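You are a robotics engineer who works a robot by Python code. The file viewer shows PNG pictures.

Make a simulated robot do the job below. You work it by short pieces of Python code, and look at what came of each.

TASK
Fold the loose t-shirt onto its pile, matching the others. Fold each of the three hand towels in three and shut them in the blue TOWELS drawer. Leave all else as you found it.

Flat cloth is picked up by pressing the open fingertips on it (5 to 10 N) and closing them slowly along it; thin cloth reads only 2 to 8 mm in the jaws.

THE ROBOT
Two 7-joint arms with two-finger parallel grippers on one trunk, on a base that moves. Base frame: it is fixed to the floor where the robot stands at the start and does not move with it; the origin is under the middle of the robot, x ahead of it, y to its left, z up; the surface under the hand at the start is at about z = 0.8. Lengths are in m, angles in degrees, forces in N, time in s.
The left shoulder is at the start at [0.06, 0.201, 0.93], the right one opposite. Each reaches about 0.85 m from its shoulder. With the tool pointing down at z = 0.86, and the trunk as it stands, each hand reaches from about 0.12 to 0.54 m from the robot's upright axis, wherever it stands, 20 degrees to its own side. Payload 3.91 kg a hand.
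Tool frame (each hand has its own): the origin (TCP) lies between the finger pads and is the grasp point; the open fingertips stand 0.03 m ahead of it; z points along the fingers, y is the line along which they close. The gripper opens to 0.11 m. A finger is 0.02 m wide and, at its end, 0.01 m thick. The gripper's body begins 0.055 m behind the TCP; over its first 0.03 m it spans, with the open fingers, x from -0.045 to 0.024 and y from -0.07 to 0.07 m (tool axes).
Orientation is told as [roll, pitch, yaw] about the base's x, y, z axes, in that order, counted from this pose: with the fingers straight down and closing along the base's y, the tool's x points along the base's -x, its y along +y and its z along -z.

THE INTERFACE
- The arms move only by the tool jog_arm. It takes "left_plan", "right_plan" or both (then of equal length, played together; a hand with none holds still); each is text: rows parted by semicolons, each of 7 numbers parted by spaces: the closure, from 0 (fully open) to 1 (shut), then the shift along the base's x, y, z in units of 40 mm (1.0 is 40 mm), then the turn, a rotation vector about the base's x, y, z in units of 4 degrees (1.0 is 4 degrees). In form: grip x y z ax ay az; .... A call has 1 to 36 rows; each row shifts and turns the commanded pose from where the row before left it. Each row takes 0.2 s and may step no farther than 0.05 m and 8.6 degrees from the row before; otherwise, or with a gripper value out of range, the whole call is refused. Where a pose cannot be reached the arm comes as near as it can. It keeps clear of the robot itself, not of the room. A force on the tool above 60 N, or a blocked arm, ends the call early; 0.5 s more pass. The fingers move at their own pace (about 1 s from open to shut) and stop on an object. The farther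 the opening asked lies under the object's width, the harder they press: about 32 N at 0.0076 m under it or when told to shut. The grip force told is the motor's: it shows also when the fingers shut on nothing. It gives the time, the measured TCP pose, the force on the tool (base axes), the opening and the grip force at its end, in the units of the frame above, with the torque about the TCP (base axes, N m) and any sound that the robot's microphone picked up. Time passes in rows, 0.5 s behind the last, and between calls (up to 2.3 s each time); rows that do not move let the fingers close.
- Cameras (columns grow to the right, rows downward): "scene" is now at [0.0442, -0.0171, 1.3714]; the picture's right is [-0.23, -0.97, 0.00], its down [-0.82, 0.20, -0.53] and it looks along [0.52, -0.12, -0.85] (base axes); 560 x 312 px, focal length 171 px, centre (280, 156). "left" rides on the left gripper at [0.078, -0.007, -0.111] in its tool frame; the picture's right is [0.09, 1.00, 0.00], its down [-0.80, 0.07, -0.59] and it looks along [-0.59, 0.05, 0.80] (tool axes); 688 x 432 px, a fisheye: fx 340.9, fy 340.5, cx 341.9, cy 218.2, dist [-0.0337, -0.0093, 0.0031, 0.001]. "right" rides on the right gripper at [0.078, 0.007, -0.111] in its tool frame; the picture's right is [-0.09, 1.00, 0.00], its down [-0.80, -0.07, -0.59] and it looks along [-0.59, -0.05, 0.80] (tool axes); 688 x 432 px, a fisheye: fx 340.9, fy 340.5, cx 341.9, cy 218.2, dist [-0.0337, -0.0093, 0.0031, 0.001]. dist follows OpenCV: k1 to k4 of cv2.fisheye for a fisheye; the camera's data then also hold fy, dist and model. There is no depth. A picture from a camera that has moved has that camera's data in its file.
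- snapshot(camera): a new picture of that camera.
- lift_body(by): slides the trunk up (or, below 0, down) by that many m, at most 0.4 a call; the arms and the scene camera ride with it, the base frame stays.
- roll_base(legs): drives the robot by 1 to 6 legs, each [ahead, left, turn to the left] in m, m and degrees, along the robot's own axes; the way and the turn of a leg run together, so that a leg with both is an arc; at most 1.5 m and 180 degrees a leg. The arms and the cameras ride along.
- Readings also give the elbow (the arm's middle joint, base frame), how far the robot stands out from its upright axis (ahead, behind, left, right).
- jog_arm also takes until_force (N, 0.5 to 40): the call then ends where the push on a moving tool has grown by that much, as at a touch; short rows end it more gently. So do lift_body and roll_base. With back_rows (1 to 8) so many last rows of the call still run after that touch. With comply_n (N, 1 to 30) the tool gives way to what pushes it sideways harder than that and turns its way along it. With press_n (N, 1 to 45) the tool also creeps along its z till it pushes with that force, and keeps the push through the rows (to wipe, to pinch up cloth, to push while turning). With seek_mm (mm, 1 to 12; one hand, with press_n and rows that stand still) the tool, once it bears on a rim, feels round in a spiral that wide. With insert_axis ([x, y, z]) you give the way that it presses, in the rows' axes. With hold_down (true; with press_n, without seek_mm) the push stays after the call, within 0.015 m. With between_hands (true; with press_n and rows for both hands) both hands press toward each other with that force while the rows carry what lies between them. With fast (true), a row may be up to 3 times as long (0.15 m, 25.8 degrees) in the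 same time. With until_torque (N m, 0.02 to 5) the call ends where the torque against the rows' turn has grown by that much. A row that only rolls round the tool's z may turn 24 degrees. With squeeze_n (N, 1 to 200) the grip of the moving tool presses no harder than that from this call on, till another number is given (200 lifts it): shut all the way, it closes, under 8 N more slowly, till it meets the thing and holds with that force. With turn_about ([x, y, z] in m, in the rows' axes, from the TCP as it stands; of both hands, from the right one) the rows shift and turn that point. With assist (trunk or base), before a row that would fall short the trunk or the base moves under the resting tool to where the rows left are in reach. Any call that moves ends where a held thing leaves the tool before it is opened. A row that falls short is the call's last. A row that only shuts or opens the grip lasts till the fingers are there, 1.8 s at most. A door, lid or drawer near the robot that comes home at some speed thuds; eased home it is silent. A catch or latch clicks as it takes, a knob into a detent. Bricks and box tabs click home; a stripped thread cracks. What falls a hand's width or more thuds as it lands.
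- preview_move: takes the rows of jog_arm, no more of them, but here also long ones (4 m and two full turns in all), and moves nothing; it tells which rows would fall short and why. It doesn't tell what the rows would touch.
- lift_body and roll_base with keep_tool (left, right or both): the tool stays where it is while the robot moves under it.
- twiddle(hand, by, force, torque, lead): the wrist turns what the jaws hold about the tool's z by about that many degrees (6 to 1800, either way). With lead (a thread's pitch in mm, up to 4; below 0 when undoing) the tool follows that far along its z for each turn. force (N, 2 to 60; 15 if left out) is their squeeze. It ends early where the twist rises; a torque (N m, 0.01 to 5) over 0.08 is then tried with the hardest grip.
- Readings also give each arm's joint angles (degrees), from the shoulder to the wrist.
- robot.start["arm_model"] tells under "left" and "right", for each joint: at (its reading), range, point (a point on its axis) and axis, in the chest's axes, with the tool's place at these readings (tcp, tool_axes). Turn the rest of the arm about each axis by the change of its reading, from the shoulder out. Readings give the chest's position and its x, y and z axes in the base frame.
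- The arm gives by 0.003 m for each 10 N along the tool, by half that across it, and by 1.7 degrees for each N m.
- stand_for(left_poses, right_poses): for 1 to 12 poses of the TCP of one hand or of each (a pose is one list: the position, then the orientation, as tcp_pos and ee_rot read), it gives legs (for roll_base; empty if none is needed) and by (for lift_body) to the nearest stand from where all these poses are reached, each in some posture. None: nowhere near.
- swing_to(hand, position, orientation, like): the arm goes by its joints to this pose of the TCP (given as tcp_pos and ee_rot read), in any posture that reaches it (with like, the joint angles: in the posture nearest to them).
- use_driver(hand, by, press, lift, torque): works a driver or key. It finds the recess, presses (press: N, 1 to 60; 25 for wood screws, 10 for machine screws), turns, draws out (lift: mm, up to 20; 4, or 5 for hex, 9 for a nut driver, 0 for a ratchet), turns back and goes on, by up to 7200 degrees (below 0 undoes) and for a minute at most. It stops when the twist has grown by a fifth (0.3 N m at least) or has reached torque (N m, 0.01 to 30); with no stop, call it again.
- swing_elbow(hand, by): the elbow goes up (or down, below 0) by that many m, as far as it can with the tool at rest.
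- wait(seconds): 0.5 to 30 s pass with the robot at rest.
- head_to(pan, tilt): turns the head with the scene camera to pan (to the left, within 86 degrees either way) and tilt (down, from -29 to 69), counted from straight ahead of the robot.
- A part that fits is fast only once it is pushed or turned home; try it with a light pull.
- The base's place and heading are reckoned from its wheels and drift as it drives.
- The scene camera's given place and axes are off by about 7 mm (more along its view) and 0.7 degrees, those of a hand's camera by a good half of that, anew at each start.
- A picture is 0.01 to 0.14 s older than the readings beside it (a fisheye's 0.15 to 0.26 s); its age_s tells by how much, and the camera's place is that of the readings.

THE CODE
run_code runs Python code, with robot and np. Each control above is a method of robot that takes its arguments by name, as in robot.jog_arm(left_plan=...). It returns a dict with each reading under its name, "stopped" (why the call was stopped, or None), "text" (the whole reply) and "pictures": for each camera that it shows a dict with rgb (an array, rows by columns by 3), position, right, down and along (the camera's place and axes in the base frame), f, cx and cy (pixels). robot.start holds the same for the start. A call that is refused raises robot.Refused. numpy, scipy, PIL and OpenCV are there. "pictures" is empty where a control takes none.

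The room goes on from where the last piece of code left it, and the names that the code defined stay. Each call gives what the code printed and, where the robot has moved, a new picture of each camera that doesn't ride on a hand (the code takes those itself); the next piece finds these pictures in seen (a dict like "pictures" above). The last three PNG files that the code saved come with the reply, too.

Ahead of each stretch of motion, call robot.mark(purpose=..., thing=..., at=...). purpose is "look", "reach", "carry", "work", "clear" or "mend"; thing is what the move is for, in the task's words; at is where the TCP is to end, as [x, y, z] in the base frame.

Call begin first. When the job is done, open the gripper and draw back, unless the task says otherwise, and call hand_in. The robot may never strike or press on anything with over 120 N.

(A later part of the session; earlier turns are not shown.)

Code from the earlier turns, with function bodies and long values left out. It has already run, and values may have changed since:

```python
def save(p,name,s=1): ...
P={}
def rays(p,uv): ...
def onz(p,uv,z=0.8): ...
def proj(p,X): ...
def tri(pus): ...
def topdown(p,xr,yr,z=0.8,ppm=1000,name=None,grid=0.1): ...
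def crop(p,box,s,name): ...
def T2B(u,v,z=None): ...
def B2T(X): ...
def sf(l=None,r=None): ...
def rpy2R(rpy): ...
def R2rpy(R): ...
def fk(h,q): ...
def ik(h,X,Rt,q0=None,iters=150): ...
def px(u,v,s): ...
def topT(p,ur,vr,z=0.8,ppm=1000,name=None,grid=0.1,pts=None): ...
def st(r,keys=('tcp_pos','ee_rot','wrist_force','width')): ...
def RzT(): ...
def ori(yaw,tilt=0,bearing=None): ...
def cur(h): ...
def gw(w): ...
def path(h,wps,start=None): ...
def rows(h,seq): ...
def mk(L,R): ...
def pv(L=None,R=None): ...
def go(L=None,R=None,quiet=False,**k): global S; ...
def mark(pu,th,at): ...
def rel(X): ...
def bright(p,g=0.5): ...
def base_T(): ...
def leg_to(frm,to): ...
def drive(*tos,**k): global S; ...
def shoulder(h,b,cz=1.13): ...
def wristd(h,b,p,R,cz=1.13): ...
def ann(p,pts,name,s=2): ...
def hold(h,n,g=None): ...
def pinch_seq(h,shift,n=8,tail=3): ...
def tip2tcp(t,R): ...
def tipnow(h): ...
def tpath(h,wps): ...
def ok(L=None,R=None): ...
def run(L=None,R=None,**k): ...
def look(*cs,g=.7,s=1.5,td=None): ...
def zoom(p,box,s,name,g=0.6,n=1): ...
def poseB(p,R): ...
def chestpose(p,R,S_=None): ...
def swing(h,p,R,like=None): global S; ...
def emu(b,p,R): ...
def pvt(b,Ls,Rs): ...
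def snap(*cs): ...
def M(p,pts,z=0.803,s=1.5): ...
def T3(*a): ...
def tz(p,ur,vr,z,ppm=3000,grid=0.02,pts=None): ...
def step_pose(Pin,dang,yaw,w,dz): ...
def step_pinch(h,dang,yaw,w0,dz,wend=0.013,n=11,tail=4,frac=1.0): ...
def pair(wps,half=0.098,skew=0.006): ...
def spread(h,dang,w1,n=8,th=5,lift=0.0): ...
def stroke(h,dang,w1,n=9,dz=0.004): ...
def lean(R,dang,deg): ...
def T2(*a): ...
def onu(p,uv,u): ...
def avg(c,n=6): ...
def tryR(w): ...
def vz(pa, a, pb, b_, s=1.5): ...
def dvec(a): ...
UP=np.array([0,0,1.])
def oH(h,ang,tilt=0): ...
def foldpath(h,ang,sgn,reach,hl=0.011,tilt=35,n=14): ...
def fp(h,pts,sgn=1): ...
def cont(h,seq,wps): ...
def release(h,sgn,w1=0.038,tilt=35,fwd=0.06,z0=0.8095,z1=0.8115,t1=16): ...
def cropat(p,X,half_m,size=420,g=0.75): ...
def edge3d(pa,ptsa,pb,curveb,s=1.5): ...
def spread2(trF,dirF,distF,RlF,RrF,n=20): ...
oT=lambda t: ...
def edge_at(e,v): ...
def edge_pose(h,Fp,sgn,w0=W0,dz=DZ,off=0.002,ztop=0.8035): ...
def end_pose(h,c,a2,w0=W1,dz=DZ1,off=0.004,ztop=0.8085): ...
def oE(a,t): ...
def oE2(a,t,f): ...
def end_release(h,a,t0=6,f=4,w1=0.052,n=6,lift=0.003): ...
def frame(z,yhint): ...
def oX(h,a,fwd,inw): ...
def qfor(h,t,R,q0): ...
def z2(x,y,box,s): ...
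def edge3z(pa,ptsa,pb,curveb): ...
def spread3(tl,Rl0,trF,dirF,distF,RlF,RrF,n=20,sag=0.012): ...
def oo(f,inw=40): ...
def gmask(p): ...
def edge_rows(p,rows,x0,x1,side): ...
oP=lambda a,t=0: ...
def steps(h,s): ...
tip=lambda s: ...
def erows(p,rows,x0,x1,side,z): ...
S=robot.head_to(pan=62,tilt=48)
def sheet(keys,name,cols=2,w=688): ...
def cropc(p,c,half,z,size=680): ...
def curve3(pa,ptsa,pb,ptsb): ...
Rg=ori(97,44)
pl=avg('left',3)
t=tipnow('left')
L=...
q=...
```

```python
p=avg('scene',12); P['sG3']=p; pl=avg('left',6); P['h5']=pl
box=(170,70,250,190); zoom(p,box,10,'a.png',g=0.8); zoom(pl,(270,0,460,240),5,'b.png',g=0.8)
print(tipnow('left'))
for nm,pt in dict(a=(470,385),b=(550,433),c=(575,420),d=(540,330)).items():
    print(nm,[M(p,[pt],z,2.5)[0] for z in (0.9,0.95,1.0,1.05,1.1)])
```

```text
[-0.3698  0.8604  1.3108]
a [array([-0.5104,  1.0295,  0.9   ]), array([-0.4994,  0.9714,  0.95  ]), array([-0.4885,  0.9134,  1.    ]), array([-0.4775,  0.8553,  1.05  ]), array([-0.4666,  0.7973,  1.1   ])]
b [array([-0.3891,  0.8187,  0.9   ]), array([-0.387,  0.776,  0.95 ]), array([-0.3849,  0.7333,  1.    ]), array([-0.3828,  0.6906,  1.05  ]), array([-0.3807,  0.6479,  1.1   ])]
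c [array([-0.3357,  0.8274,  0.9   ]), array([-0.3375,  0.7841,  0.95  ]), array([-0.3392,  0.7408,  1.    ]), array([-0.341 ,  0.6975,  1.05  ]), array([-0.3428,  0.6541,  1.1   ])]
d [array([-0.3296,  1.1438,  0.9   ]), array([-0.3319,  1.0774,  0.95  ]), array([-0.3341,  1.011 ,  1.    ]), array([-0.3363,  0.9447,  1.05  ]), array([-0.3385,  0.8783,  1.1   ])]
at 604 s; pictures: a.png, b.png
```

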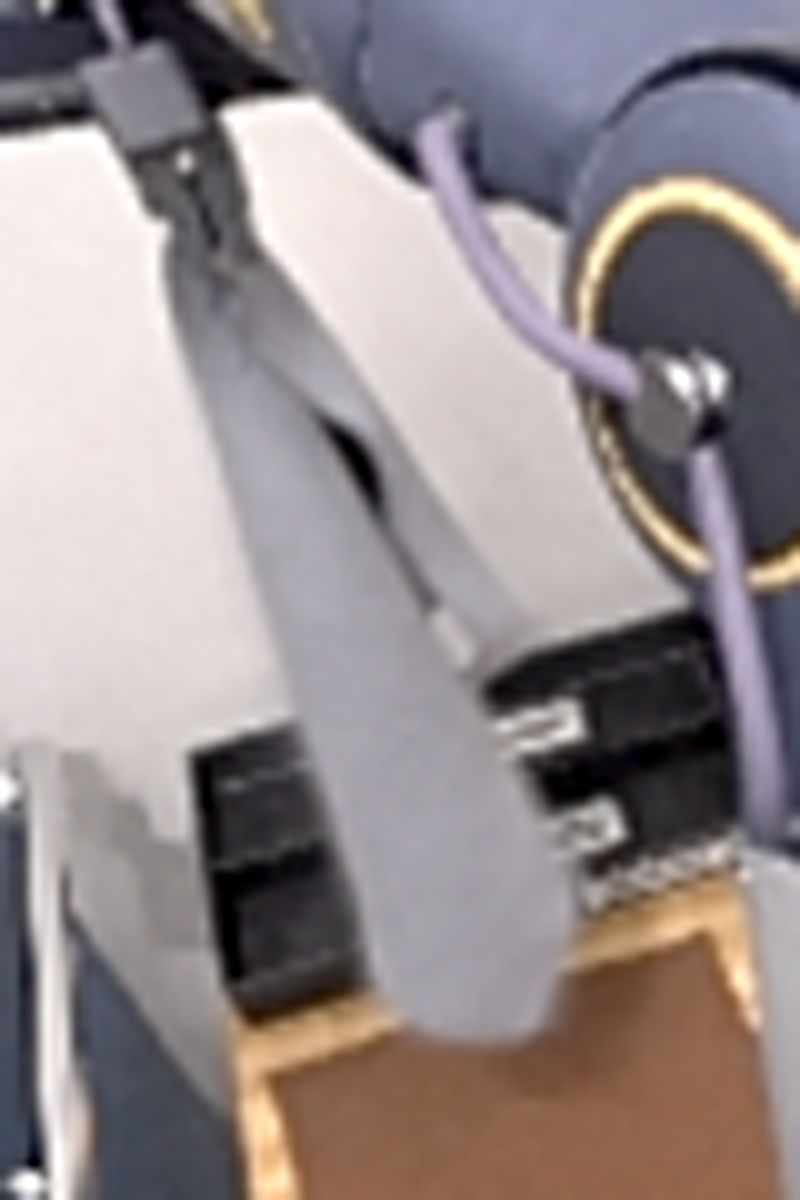

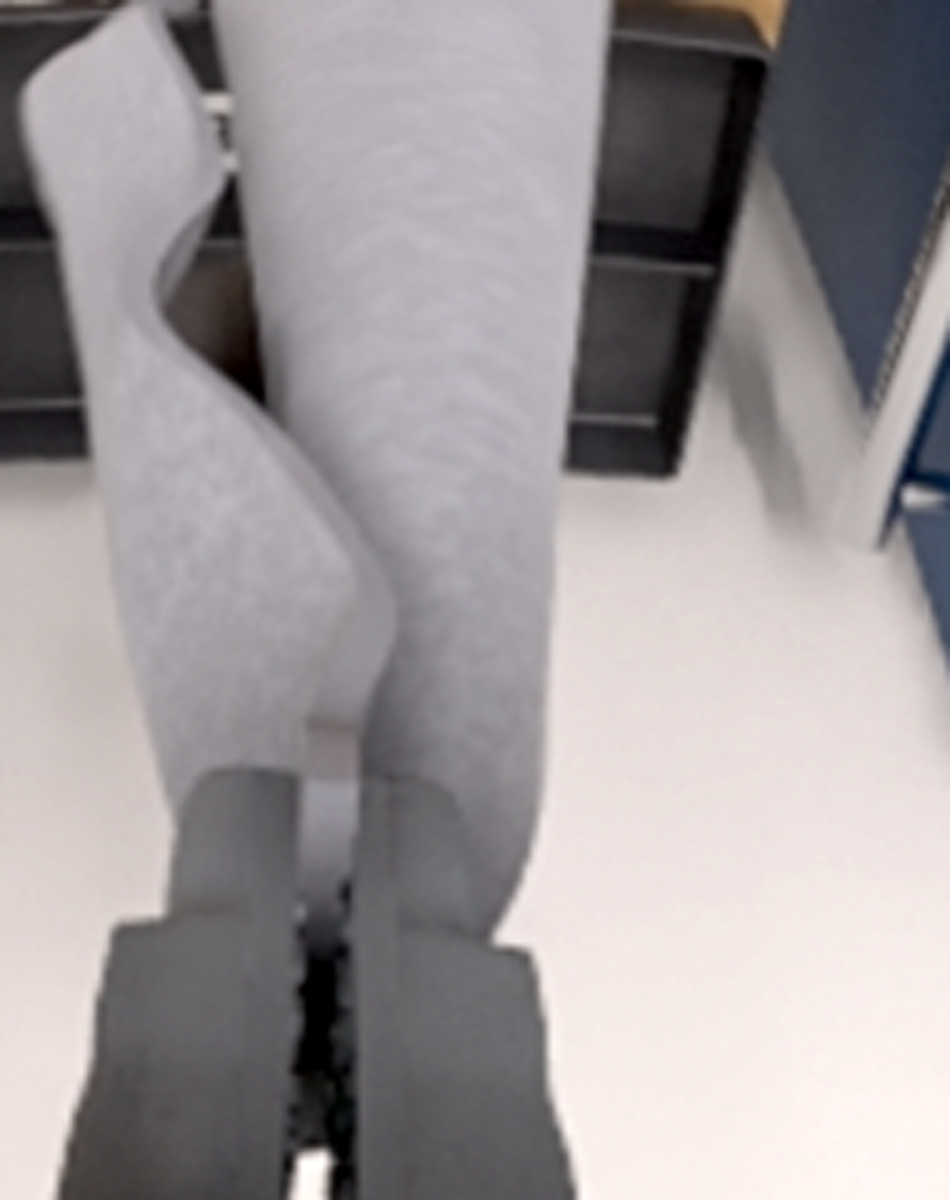

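```python
p=avg('scene',8); pl=avg('left',4)
box=(170,70,250,190); zoom(p,box,10,'a.png',g=0.8); zoom(pl,(250,0,460,240),5,'b.png',g=0.8)
for sp in [(470,665),(490,680),(520,660)]:
    X,res=tri([(p,z2(*sp,box,10)),(pl,z2(150,5,(270,0,460,240),5))]); print(B2T(X),res)
```

```text
[-0.3368  0.8742  1.0804] [np.float64(0.0048185286298838455), np.float64(0.004818528629883819)]
[-0.3325  0.8833  1.0612] [np.float64(0.002916296484850666), np.float64(0.0029162964848507282)]
[-0.325   0.8824  1.0659] [np.float64(0.005111501550363383), np.float64(0.005111501550363188)]
at 607 s; pictures: a.png, b.png
```

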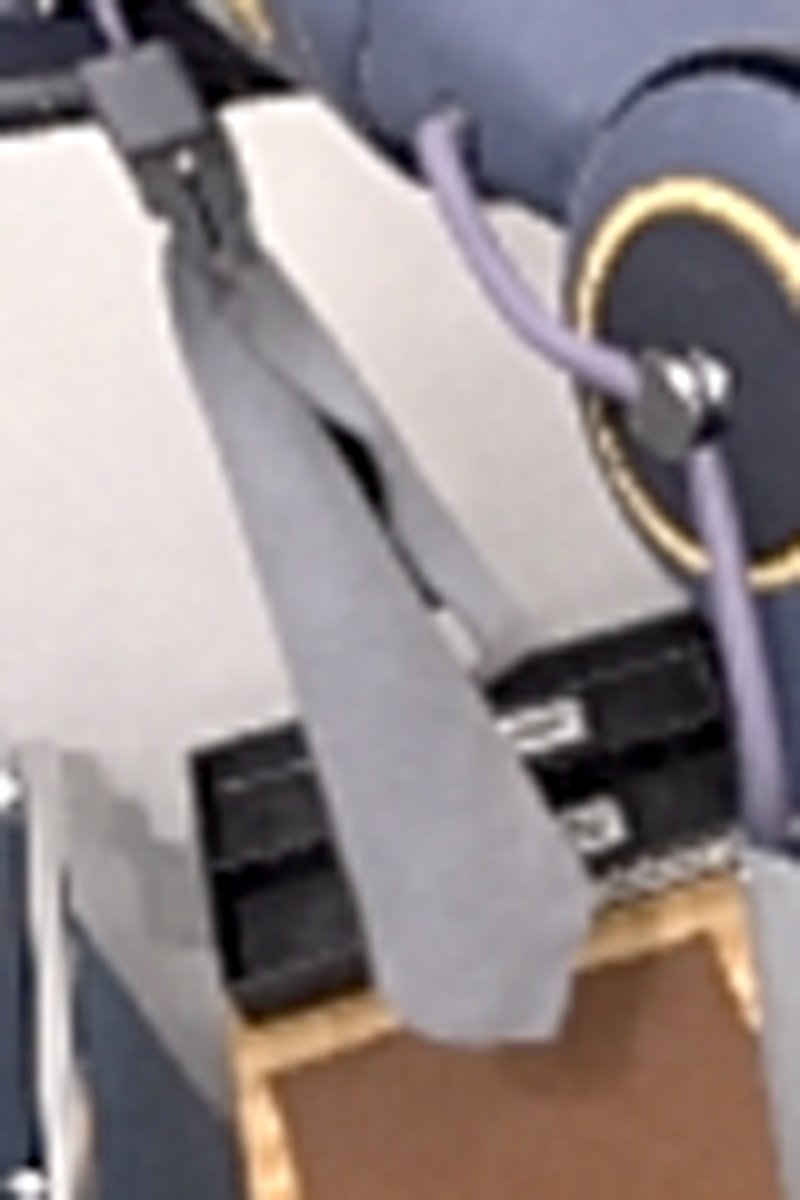

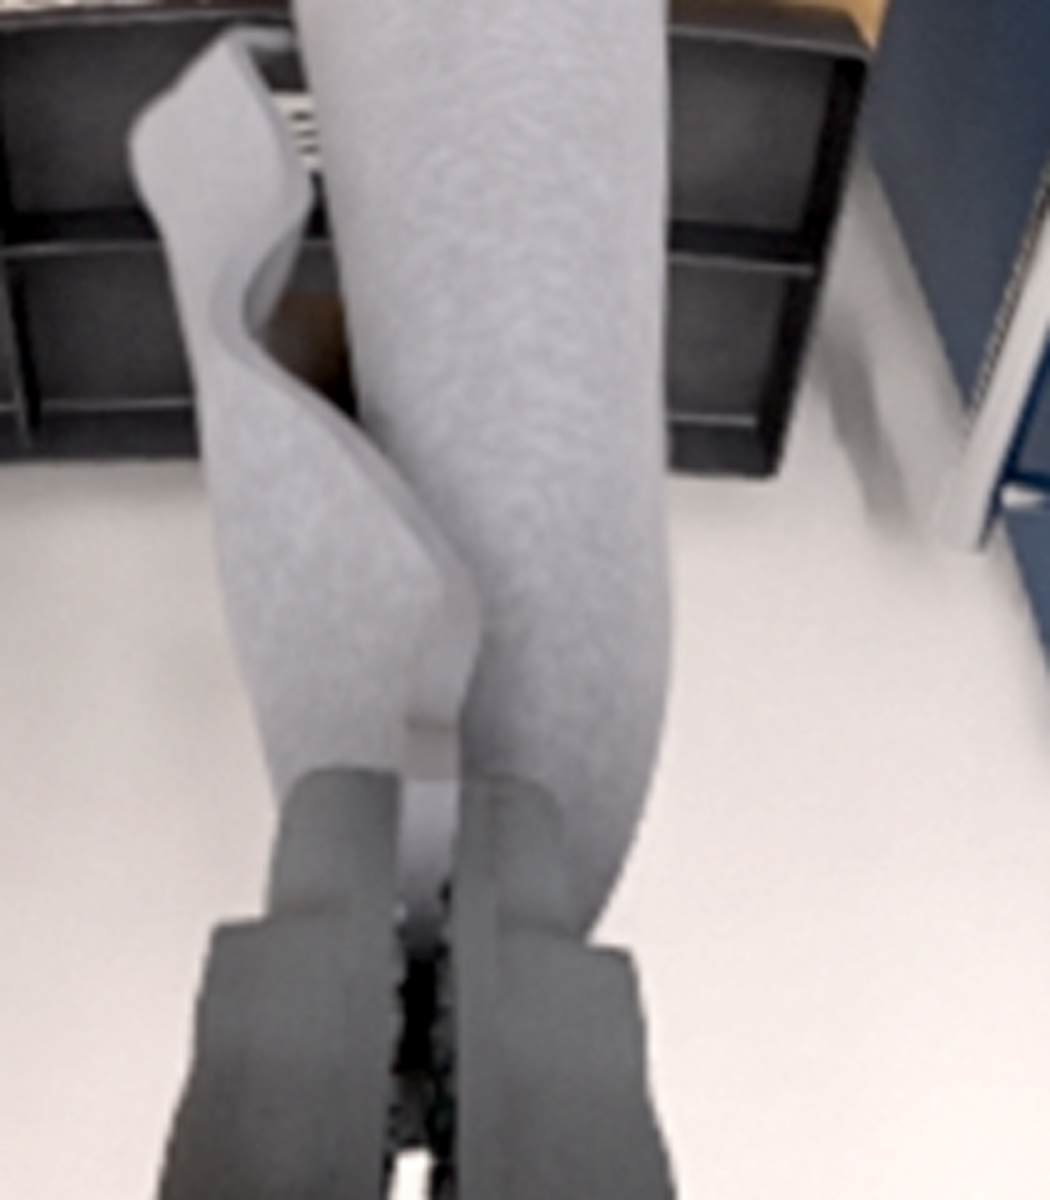

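```python
b=base_T(); print(b)
rel=lambda x,y,z: np.array([b[0]+x,b[1]+y,z])
oI=lambda f,inw: ori(0,f,0)@ori(0).T@ori(90,inw,-90)
L=tpath('left',[(7,(-0.32,0.75,1.315),ori(85,20,80)),(15,(-0.12,0.60,1.315),ori(82,17,45)),(23,rel(0.43,0.26,1.312),oI(20,5)),(31,rel(0.49,0.11,1.31),oI(22,12))])
R=tpath('right',[(8,None,None,None),(20,rel(0.48,-0.12,0.97),ori(45,28),gw(0.045)),(31,rel(0.48,-0.03,1.05),ori(68,66),gw(0.042))])
print(steps('left',L),steps('right',R)); pv(L,R)
for h_,s_ in (('left',L),('right',R)):
    q=S[h_+'_joint angles']
    for k in range(0,31,3):
        q,e_=qfor(h_,s_[k][0]+0.03*s_[k][1][:,2],s_[k][1],q); print(h_,k,q,e_)
```

```text
[-0.3713  0.1577  0.05  ]
(np.float64(0.0346), np.float64(2.6)) (np.float64(0.0129), np.float64(4.3))
PREVIEW left hand would fall short: row 7, 8, 9, 10, 11, 12, 13, 14, 15, 16, 17, 18, 19, 20, 21, 22, 23, 24, 25, 26, 27, 28, 29, 30, 31 (row 7: joint 3 at its end (1 is at the shoulder); short by 0.011 m and 0.0 degrees; another posture of the arm reaches the last pose; with assist the robot looks for a place from which the rows are in reach)
left 0 [   1.1   11.3 -123.1   62.    31.4   83.3  -28.1] 0.0001
left 3 [  -5.2   19.3 -139.8   69.2   40.9   90.1  -34.6] 0.0
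left 6 [   3.    31.  -145.    76.4   54.1  103.2  -43.3] 0.0352
left 9 [ -31.6   34.4 -145.    83.8   39.2   98.7  -30.4] 0.1209
left 12 [ -71.    35.8 -145.    87.    20.5   91.     0.2] 0.1072
left 15 [ -80.6   36.  -145.    85.8   18.9   91.3   20.1] 0.0189
left 18 [ -77.    38.3 -134.2   82.7   27.5   94.1   35.2] 0.0002
left 21 [ -73.5   41.  -123.7   79.4   37.1   94.7   48. ] 0.0002
left 24 [ -72.6   44.4 -117.8   77.3   43.7   94.6   56.2] 0.0001
left 27 [ -71.9   47.7 -112.8   74.1   48.9   94.3   62.7] 0.0001
left 30 [ -73.2   50.5 -110.1   72.7   53.1   93.7   68.1] 0.0
right 0 [-44.5  57.9 -46.7 101.1  28.4  40.4 -10.6] 0.0
right 3 [-44.5  57.9 -46.7 101.1  28.4  40.4 -10.6] 0.0
right 6 [-44.5  57.9 -46.7 101.1  28.4  40.4 -10.6] 0.0
right 9 [-42.9  53.8 -43.7 105.2  28.   33.3 -19.1] 0.0001
right 12 [-38.7  46.3 -38.3 110.   26.6  25.2 -32.3] 0.0003
right 15 [-31.4  38.4 -30.9 113.3  24.7  20.1 -46.2] 0.0
right 18 [-20.4  31.4 -20.  115.4  23.9  17.6 -61.3] 0.0
right 21 [ -0.1  26.9  -0.7 117.4  30.3  16.5 -80.6] 0.0
right 24 [  20.1   27.7   19.9  118.3   41.    17.3 -100.4] 0.0
right 27 [  33.3   32.8   35.5  118.2   48.9   18.6 -115.9] 0.0
right 30 [  39.8   40.9   46.   116.9   52.6   20.  -127.1] 0.0
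at 609 s; pictures: scene
```

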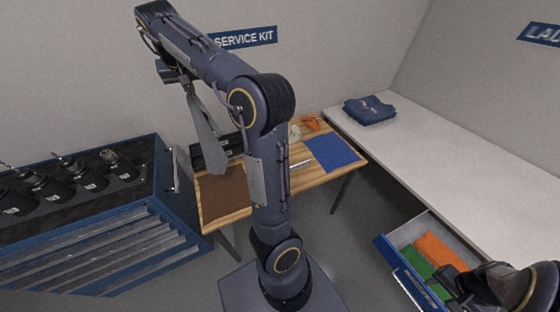

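```python
sh=rel(0.06,0.2,0)
arc=lambda a,r,z: sh+dvec(a)*r+UP*z
L=tpath('left',[(6,arc(82,0.50,1.342),ori(85,27,80)),(14,arc(52,0.49,1.345),ori(85,27,50)),(22,arc(20,0.475,1.335),ori(88,25,15)),(31,rel(0.51,0.11,1.31),oI(22,12))])
R=tpath('right',[(8,None,None,None),(20,rel(0.50,-0.13,0.97),ori(45,26),gw(0.045)),(31,rel(0.51,-0.03,1.05),ori(75,64),gw(0.042))])
print(steps('left',L),steps('right',R)); pv(L,R)
for h_,s_ in (('left',L),):
    q=S[h_+'_joint angles']
    for k in range(0,31,3):
        q,e_=qfor(h_,s_[k][0]+0.03*s_[k][1][:,2],s_[k][1],q); print(h_,k,q,e_)
```

```text
(np.float64(0.0362), np.float64(2.1)) (np.float64(0.0143), np.float64(4.4))
PREVIEW every row is in reach
left 0 [   2.9   10.  -116.    58.8   27.9   82.4  -23.4] 0.0
left 3 [  -0.7   14.9 -119.    56.3   33.    85.8  -18.4] 0.0
left 6 [  -4.1   19.8 -119.3   54.9   37.    87.8  -11.6] 0.0001
left 9 [ -11.4   26.  -121.7   55.3   42.1   90.4   -2.6] 0.0001
left 12 [ -19.7   32.6 -123.7   56.6   47.    91.7    7. ] 0.0002
left 15 [ -25.4   37.9 -123.4   55.9   51.    94.7   17.6] 0.0002
left 18 [ -32.4   43.9 -122.9   55.8   55.5   97.6   30.1] 0.0
left 21 [ -42.3   49.1 -124.3   60.5   59.    98.4   39.4] 0.0001
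left 24 [ -50.7   52.9 -124.8   64.2   61.   101.7   46.5] 0.0001
left 27 [ -57.7   56.8 -123.7   66.9   64.7  103.8   54.7] 0.0001
left 30 [ -63.5   60.6 -121.3   68.6   69.9  104.4   63.6] 0.0001
at 610 s; pictures: scene
```

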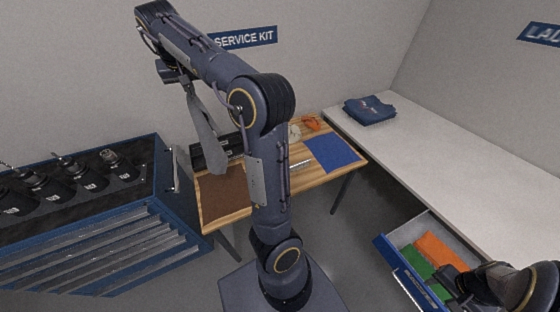

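```python
tgt=rel(0.50,0.115,1.335); Rt=oI(25,12)
qT,e_=qfor('left',tgt,Rt,[10,15,25,70,0,80,80]); print(qT,e_)
q0=np.array(S['left_joint angles'])
Cp=np.array(S['chest position']); Ca=np.array(S['chest axes'])
def tipq(h_,q):
    p_,R_,pts,axs=fk(h_,q); X=Cp+Ca.T@(p_+0.03*R_[:,2]); return B2T(X), RzT().T@Ca.T@R_, B2T(Cp+Ca.T@pts[3])
for s_ in np.linspace(0,1,9):
    t_,R_,el_=tipq('left',q0+(qT-q0)*s_); print(t_,R_[:,2].round(2),R_[:,0].round(2),el_)
```

```text
[ -9.2  14.4  24.5  68.3 -24.4  81.2 115.1] 0.0
[-0.3717  0.8607  1.3109] [-0.    0.43 -0.9 ] [-0.08 -0.9  -0.43] [-0.2653  0.4777  1.444 ]
[-0.2564  0.861   1.2773] [ 0.11  0.33 -0.94] [-0.04 -0.94 -0.34] [-0.2606  0.4763  1.4438]
[-0.1434  0.8313  1.2545] [ 0.19  0.23 -0.95] [-0.02 -0.97 -0.24] [-0.256   0.4747  1.4436]
[-0.0407  0.7743  1.2429] [ 0.23  0.14 -0.96] [-0.02 -0.99 -0.15] [-0.2514  0.4728  1.4434]
[0.0445 0.6944 1.2423] [ 0.26  0.06 -0.96] [-0.03 -1.   -0.07] [-0.2469  0.4707  1.4433]
[0.107  0.5974 1.2523] [ 0.29 -0.01 -0.96] [-0.04 -1.   -0.  ] [-0.2424  0.4682  1.4432]
[0.143  0.4901 1.2719] [ 0.32 -0.07 -0.94] [-0.05 -1.    0.05] [-0.2381  0.4655  1.4431]
[0.1504 0.3795 1.2998] [ 0.36 -0.13 -0.92] [-0.07 -0.99  0.11] [-0.2339  0.4626  1.443 ]
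[0.1288 0.2731 1.3347] [ 0.41 -0.21 -0.89] [-0.09 -0.98  0.19] [-0.2297  0.4594  1.443 ]
at 610 s; pictures: none, as the robot has not moved
```

```python
for tg,Rt in ((rel(0.47,0.125,1.345),oI(28,12)),(rel(0.45,0.16,1.37),oI(28,8)),(rel(0.47,0.2,1.36),oI(28,5))):
  for q1 in (-10,20,50,80):
    qT,e_=qfor('left',tg,Rt,[q1,12,q1+20,68,-15,80,105])
    zs=[tipq('left',q0+(qT-q0)*s_)[0] for s_ in np.linspace(0,1,11)]
    k=int(np.argmin([z_[2] for z_ in zs])); print(tg,qT,e_,zs[k],tipq('left',qT)[2])
```

```text
[0.0987 0.2827 1.345 ] [-17.7   6.8  13.4  75.  -20.7  77.9 113.3] 0.0001 [-0.0377  0.7614  1.2434] [-0.2746  0.4633  1.4503]
[0.0987 0.2827 1.345 ] [  7.9   8.7  44.2  74.9 -26.7  79.7 117.3] 0.0 [-0.0324  0.7572  1.2293] [-0.2621  0.4808  1.4423]
[0.0987 0.2827 1.345 ] [ 26.5  14.8  72.3  75.  -37.1  83.7 123.9] 0.0002 [0.0425 0.6756 1.2051] [-0.2355  0.5079  1.4246]
[0.0987 0.2827 1.345 ] [ 93.3 -16.6 103.5  75.    4.   75.5  96.3] 0.0001 [-0.2339  0.8583  1.2639] [-0.3069  0.3801  1.4683]
[0.0787 0.3177 1.37  ] [-17.9   3.9  13.1  72.  -23.5  84.8 111.8] 0.0003 [-0.0504  0.7603  1.2521] [-0.2909  0.4686  1.45  ]
[0.0787 0.3177 1.37  ] [  9.7   5.1  44.2  71.9 -27.2  86.  114.2] 0.0 [-0.0466  0.7584  1.2408] [-0.2831  0.4798  1.4453]
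[0.0787 0.3177 1.37  ] [ 32.3  10.5  75.6  71.9 -36.   89.5 119.8] 0.0 [-0.0344  0.7474  1.2208] [-0.2607  0.5045  1.4317]
[0.0787 0.3177 1.37  ] [ 86.7 -11.6 101.4  72.   -6.1  81.8  99.9] 0.0 [-0.2297  0.8545  1.2604] [-0.3165  0.4093  1.4652]
[0.0987 0.3577 1.36  ] [-14.2   4.7  10.6  70.8 -24.3  83.8 106.5] 0.0 [-0.0635  0.7735  1.2511] [-0.2859  0.4687  1.4496]
[0.0987 0.3577 1.36  ] [ 12.5   5.9  41.4  70.8 -28.4  85.2 109.1] 0.0 [-0.059   0.7708  1.2393] [-0.2788  0.482   1.4441]
[0.0987 0.3577 1.36  ] [ 33.6  10.3  70.1  70.9 -36.2  88.2 113.9] 0.0001 [-0.0487  0.7621  1.2214] [-0.2625  0.5051  1.4317]
[0.0987 0.3577 1.36  ] [ 95.  -13.1 101.7  70.9  -4.6  80.5  93.4] 0.0001 [-0.2417  0.8581  1.2629] [-0.3059  0.4008  1.4663]
at 610 s; pictures: none, as the robot has not moved
```

```python
print('bar',T3((P['h3'],(106,172),1.5),(P['sG2'],(764,467),2.5)))
t=tipnow('left')
L=tpath('left',[(6,t+[0.0,-0.005,0.042],ori(85,28,88)),(16,None,None)])
R=tpath('right',[(8,rel(0.49,-0.13,0.98),ori(42,26),gw(0.045)),(16,rel(0.50,-0.06,1.07),ori(75,62),gw(0.042))])
print(steps('left',L),steps('right',R)); ok(L,R)
mark('carry','grey hand towel',(0.66,0.16,1.36))
go(L,R)
drive((0.17,0.04,0.0))
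S=robot.head_to(pan=0,tilt=52); st(S)
o=look('scene','left','right')
```

```text
bar (array([-0.0557,  0.7439,  0.832 ]), array([0.0061, 0.0061]))
(np.float64(0.0098), np.float64(0.5)) (np.float64(0.0157), np.float64(6.1))
t 614.5 stopped None base [-0.3334, 0.2271, -11.2] T [-0.3713  0.1577] chest z 1.1313
  left T [-0.3697  0.8412  1.3793] rpyT [  1.7 -27.6  84.2] F [0.5, 1.6, 0.2] w 0.0029 gf 32.7 q [3.8, 7.2, -117.5, 52.8, 28.4, 86.2, -25.0]
  right T [0.1223 0.0709 1.0835] rpyT [ -0.1 -62.2  75. ] F [0.4, -0.2, 0.2] w 0.0427 gf 0.1 q [19.2, 31.4, 17.2, 105.9, 50.8, 43.9, -120.9]
  >> ["left joints allow a turn about the tool's z of: [150.0, -210.0]", "right joints allow a turn about the tool's z of: [300.0, -140.0]"]
t 618.0 stopped None base [0.183, -0.0079, -11.9] T [0.181 0.028] chest z 1.1313
  left T [0.1902 0.7146 1.3793] rpyT [  1.8 -27.6  83.4] F [0.1, 1.3, -0.2] w 0.0029 gf 31.8 q [3.8, 7.3, -117.5, 52.8, 28.4, 86.2, -24.9]
  right T [ 0.6712 -0.0625  1.0832] rpyT [  0.  -62.1  74.2] F [0.4, -0.2, 0.0] w 0.0427 gf 0.0 q [19.2, 31.4, 17.1, 105.9, 50.8, 43.9, -120.8]
t 619.8 stopped None base [0.1829, -0.0079, -11.9] T [0.1809 0.0279] chest z 1.1313
  left T [0.1894 0.7147 1.3793] rpyT [  1.7 -27.6  83.4] F [-0.1, 1.2, -0.2] w 0.0029 gf 31.9 q [3.8, 7.2, -117.5, 52.8, 28.4, 86.2, -25.0]
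  right T [ 0.6708 -0.0623  1.0835] rpyT [ -0.1 -62.1  74.2] F [0.3, -0.1, 0.0] w 0.0427 gf 0.0 q [19.2, 31.4, 17.2, 105.9, 50.8, 43.9, -120.9]
at 620 s; pictures: scene, scene.png, left.png, right.png
```

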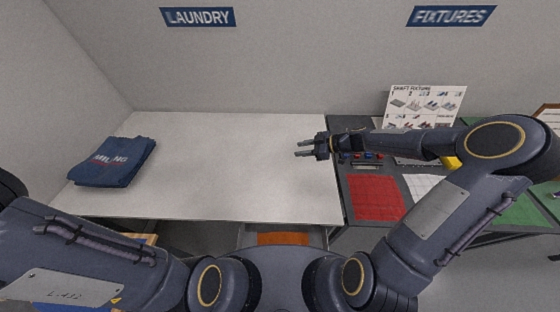

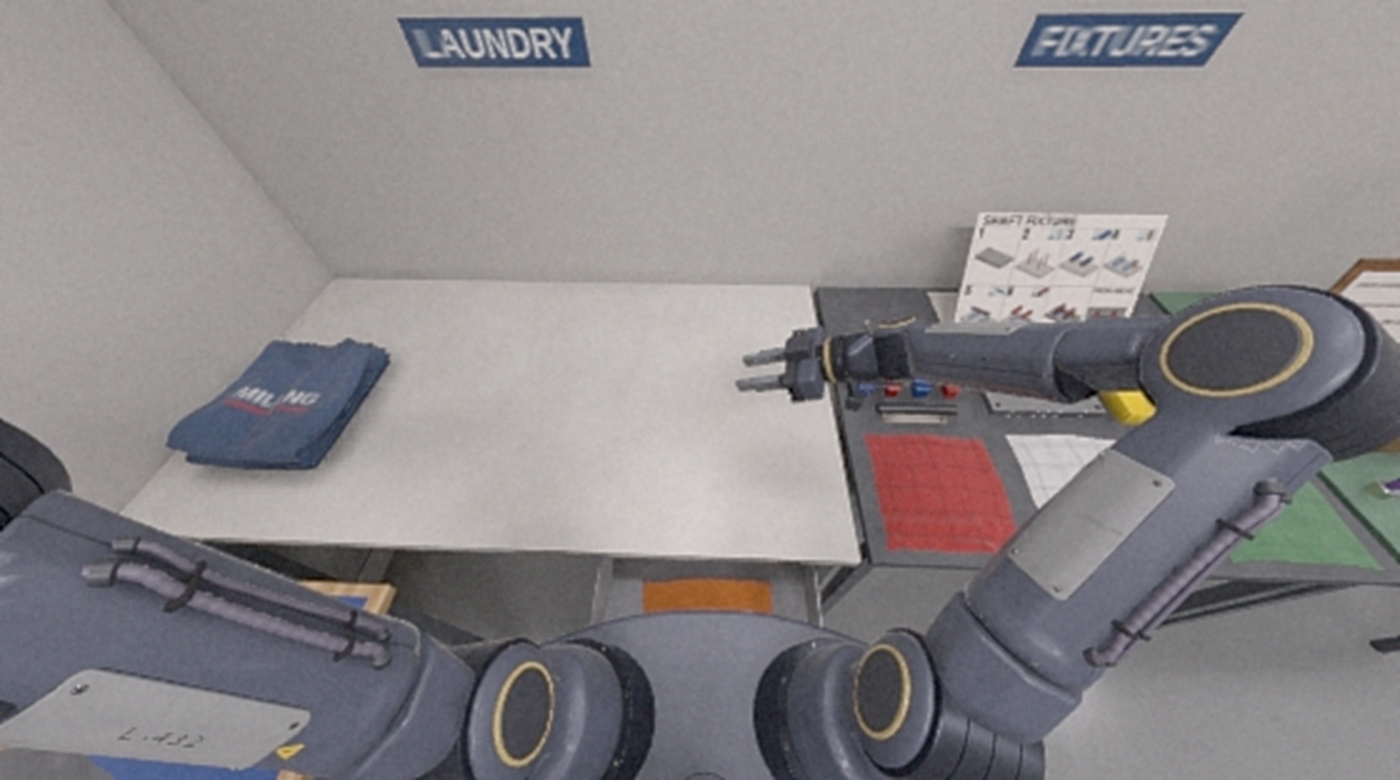

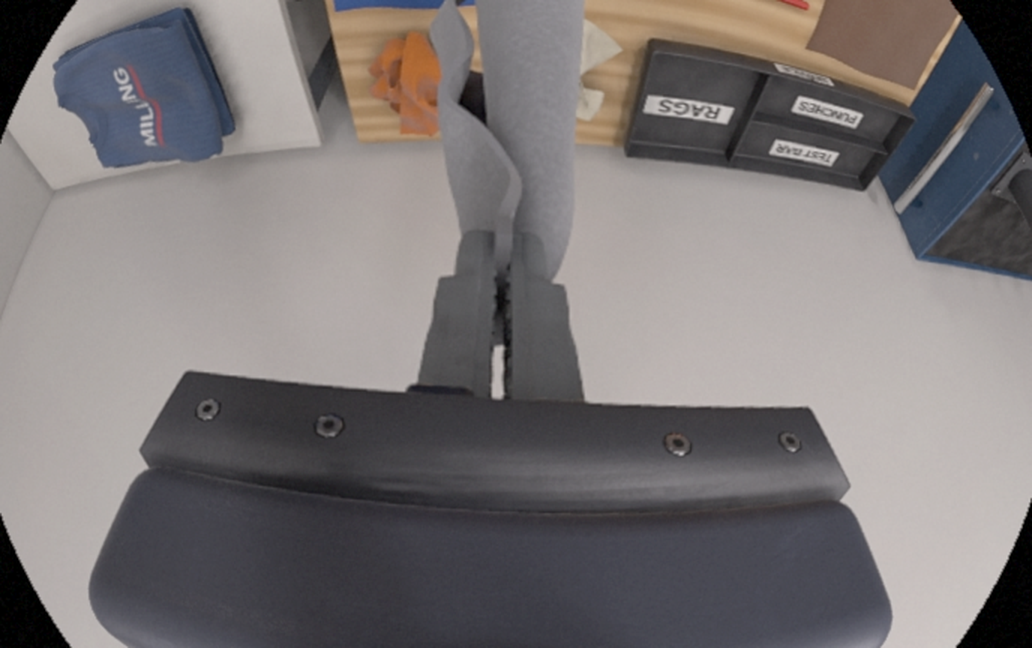

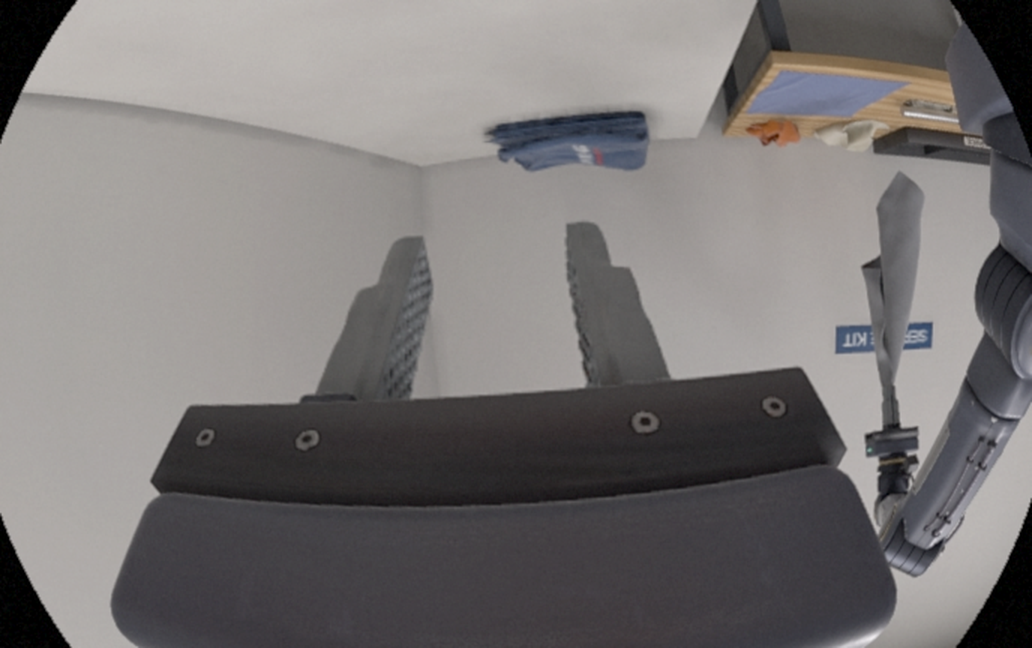

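```python
b=base_T(); q0=np.array(S['left_joint angles']); Cp=np.array(S['chest position']); Ca=np.array(S['chest axes'])
tg=np.array([0.66,0.13,1.335]); Rt=oI(22,0)
qT,e_=qfor('left',tg,Rt,[-15,12,10,68,-15,80,105]); print(qT,e_)
print(np.array([tipq('left',q0+(qT-q0)*s_)[0] for s_ in np.linspace(0,1,9)]))
mark('carry','grey hand towel',tip2tcp(tg,Rt))
swing('left',tip2tcp(tg,Rt),Rt,like=qT)
o=look('scene','left','right')
```

```text
[-27.7  17.2  11.   65.8 -32.2  90.7 122.4] 0.0
[[0.1876 0.7286 1.3529]
 [0.3018 0.7251 1.3173]
 [0.4123 0.6914 1.2922]
 [0.5109 0.6309 1.2777]
 [0.5909 0.5489 1.2732]
 [0.6479 0.4513 1.2779]
 [0.6791 0.3446 1.2906]
 [0.6831 0.2353 1.3102]
 [0.6599 0.1297 1.3354]]
Traceback (most recent call last):
  File "code234", line 7, in <module>
    swing('left',tip2tcp(tg,Rt),Rt,like=qT)
    ~~~~~^^^^^^^^^^^^^^^^^^^^^^^^^^^^^^^^^^
  File "code24", line 9, in swing
    S=robot.swing_to(hand=h,position=a,orientation=b,**kw); st(S)
Refused: it found no way there; nothing moved
at 620 s; pictures: scene
```

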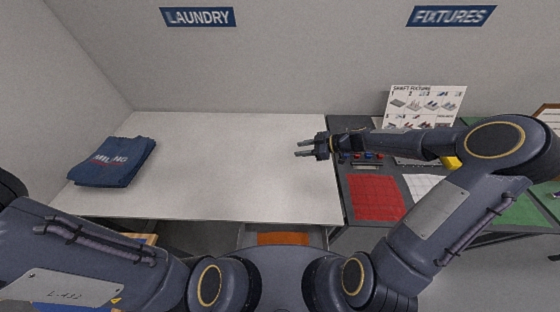

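```python
def chk(qT):
    T_=[]
    for s_ in np.linspace(0,1,21):
        t_,R_,_=tipq('left',q0+(qT-q0)*s_); T_.append(t_-0.03*R_[:,2])
    T_=np.array(T_); a_,b_=T_[0],T_[-1]; u_=(b_-a_)/np.linalg.norm(b_-a_)
    dev=np.linalg.norm(np.cross(T_-a_,u_),axis=1).max()
    return round(dev,3),round(min(a_[2],b_[2])-T_[:,2].min(),3),round(T_[:,2].min()-0.03,3)
for tg in ([0.66,0.13,1.30],[0.66,0.16,1.30],[0.64,0.16,1.30],[0.66,0.20,1.30]):
  for q1 in (-15,-40,-60):
    qT,e_=qfor('left',np.array(tg),Rt,[q1,14,q1+22,72,-15,80,105]); print(tg,qT,e_,chk(qT),tipq('left',qT)[2])
```

```text
[0.66, 0.13, 1.3] [-27.8  15.5   8.1  74.  -31.   83.9 123.8] 0.0 (np.float64(0.219), np.float64(0.046), np.float64(1.252)) [0.3206 0.3025 1.4518]
[0.66, 0.13, 1.3] [-47.2  15.9 -17.9  74.  -23.3  81.3 118.7] 0.0001 (np.float64(0.215), np.float64(0.032), np.float64(1.266)) [0.3033 0.2782 1.4601]
[0.66, 0.13, 1.3] [-61.6  18.2 -38.5  74.  -16.   79.6 113.7] 0.0 (np.float64(0.212), np.float64(0.022), np.float64(1.276)) [0.2904 0.2536 1.4649]
[0.66, 0.16, 1.3] [-24.9  12.8   7.1  75.5 -29.9  83.1 119.8] 0.0 (np.float64(0.207), np.float64(0.047), np.float64(1.25)) [0.3088 0.3139 1.4518]
[0.66, 0.16, 1.3] [-45.1  13.3 -18.9  75.5 -23.3  80.9 115.3] 0.0 (np.float64(0.203), np.float64(0.035), np.float64(1.263)) [0.2955 0.2917 1.4593]
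[0.66, 0.16, 1.3] [-60.3  15.4 -39.5  75.5 -16.9  79.3 110.9] 0.0 (np.float64(0.201), np.float64(0.025), np.float64(1.272)) [0.2848 0.2693 1.4643]
[0.64, 0.16, 1.3] [-25.7   9.8   7.7  79.1 -29.9  83.2 121.4] 0.0 (np.float64(0.209), np.float64(0.051), np.float64(1.247)) [0.2928 0.3215 1.4528]
[0.64, 0.16, 1.3] [-47.2  10.2 -18.4  79.1 -24.8  81.4 117.7] 0.0001 (np.float64(0.204), np.float64(0.04), np.float64(1.258)) [0.2814 0.3037 1.4589]
[0.64, 0.16, 1.3] [-63.8  12.  -39.3  79.1 -19.7  79.9 114.1] 0.0 (np.float64(0.202), np.float64(0.031), np.float64(1.266)) [0.2715 0.2851 1.4636]
[0.66, 0.2, 1.3] [-20.7   9.7   5.8  76.6 -28.3  82.2 114. ] 0.0001 (np.float64(0.193), np.float64(0.049), np.float64(1.25)) [0.2943 0.326  1.4513]
[0.66, 0.2, 1.3] [-42.   10.2 -20.2  76.6 -23.   80.5 110.4] 0.0 (np.float64(0.188), np.float64(0.037), np.float64(1.26)) [0.2852 0.3073 1.4576]
[0.66, 0.2, 1.3] [-58.1  12.  -40.9  76.6 -17.7  79.1 106.7] 0.0 (np.float64(0.185), np.float64(0.029), np.float64(1.269)) [0.2777 0.2882 1.4624]
at 620 s; pictures: none, as the robot has not moved
```

```python
tg=np.array([0.66,0.20,1.308])
qT,e_=qfor('left',tg,Rt,[-40,12,-18,74,-15,80,105]); print(qT,chk(qT))
mark('carry','grey hand towel',tip2tcp(tg,Rt))
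swing('left',tip2tcp(tg,Rt),Rt,like=qT)
o=look('scene','left','right')
```

```text
[-41.8  10.5 -19.7  74.9 -23.   82.  110.1] (np.float64(0.188), np.float64(0.04), np.float64(1.265))
t 625.0 stopped None base [0.1829, -0.0079, -11.9] T [0.1809 0.0279] chest z 1.1311
  left T [0.6486 0.2006 1.3356] rpyT [-22.   0.  90.] F [-0.4, 0.2, -1.0] w 0.0029 gf 32.2 q [-41.7, 9.8, -19.2, 75.3, -23.3, 82.1, 110.3]
  right T [ 0.6707 -0.0632  1.0835] rpyT [  0.  -62.2  74.2] F [0.3, -0.2, 0.2] w 0.0427 gf 0.0 q [19.3, 31.3, 17.2, 106.1, 50.8, 43.9, -120.9]
at 625 s; pictures: scene, scene.png, left.png, right.png
```

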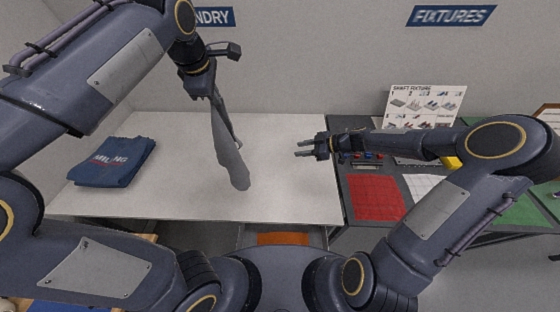

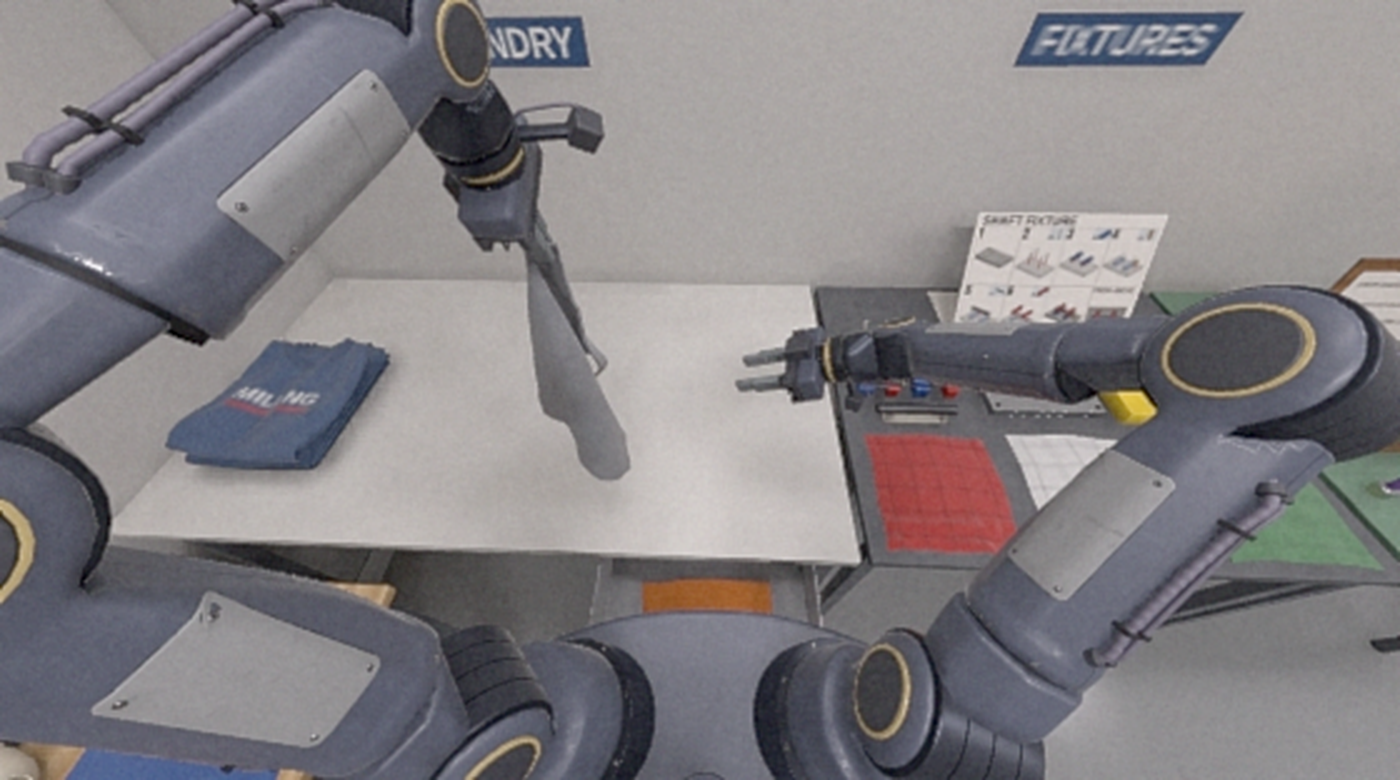

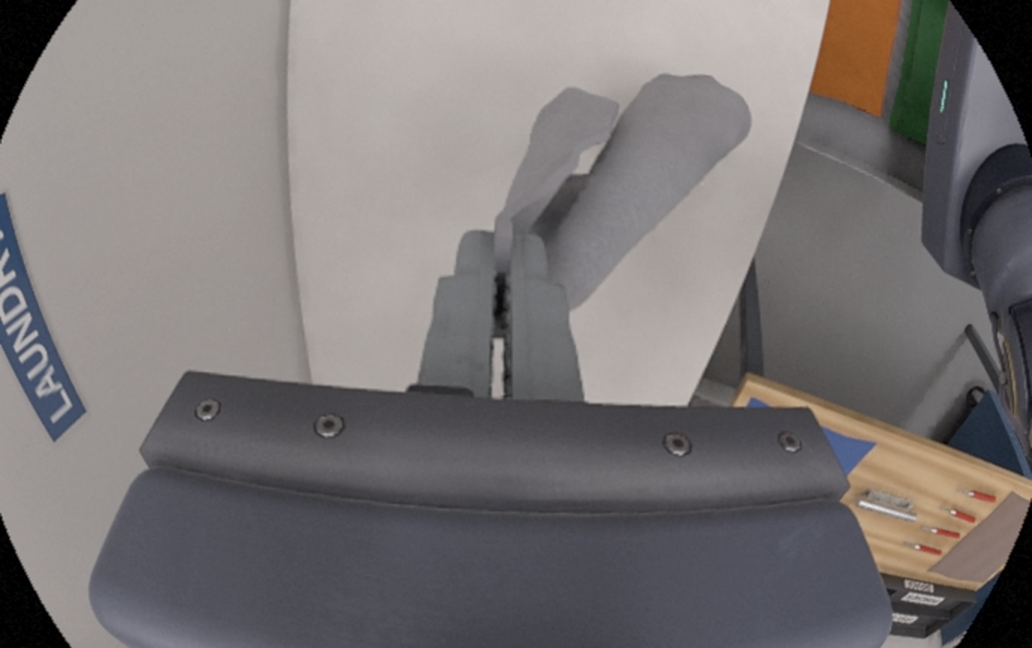

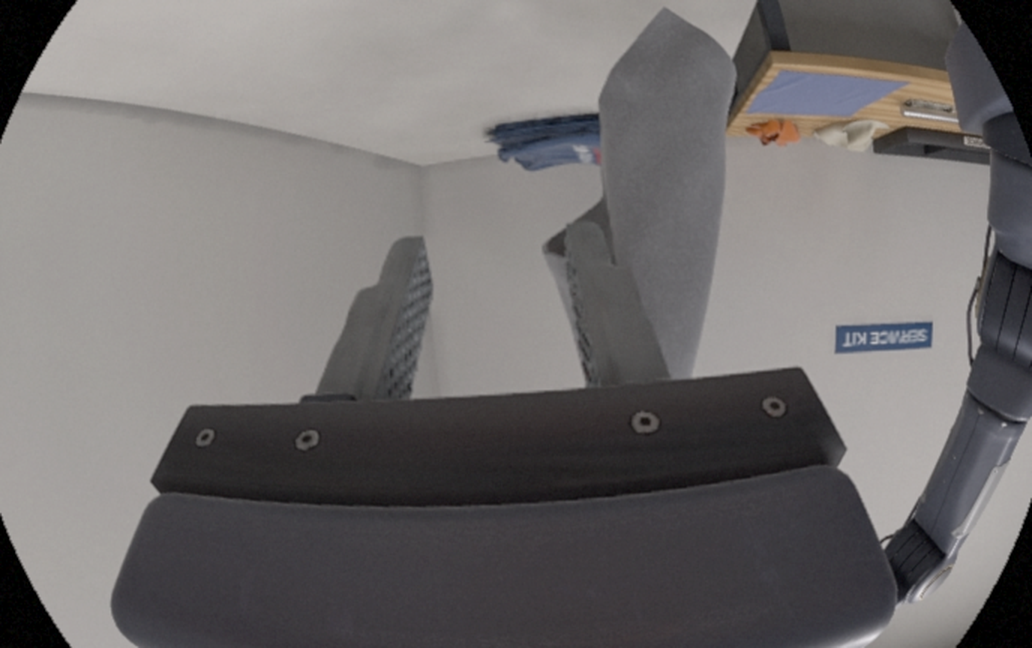

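```python
for _ in range(4): snap('scene')
p=avg('scene',8); pl=avg('left',4); pr=avg('right',4)
bs=(200,85,270,200); bl=(320,35,520,235); br=(335,0,515,265)
zoom(p,bs,10,'a.png',g=0.8); zoom(pl,bl,6,'b.png',g=0.8); zoom(pr,br,5,'c.png',g=0.8)
```

```text
at 629 s; pictures: a.png, b.png, c.png
```

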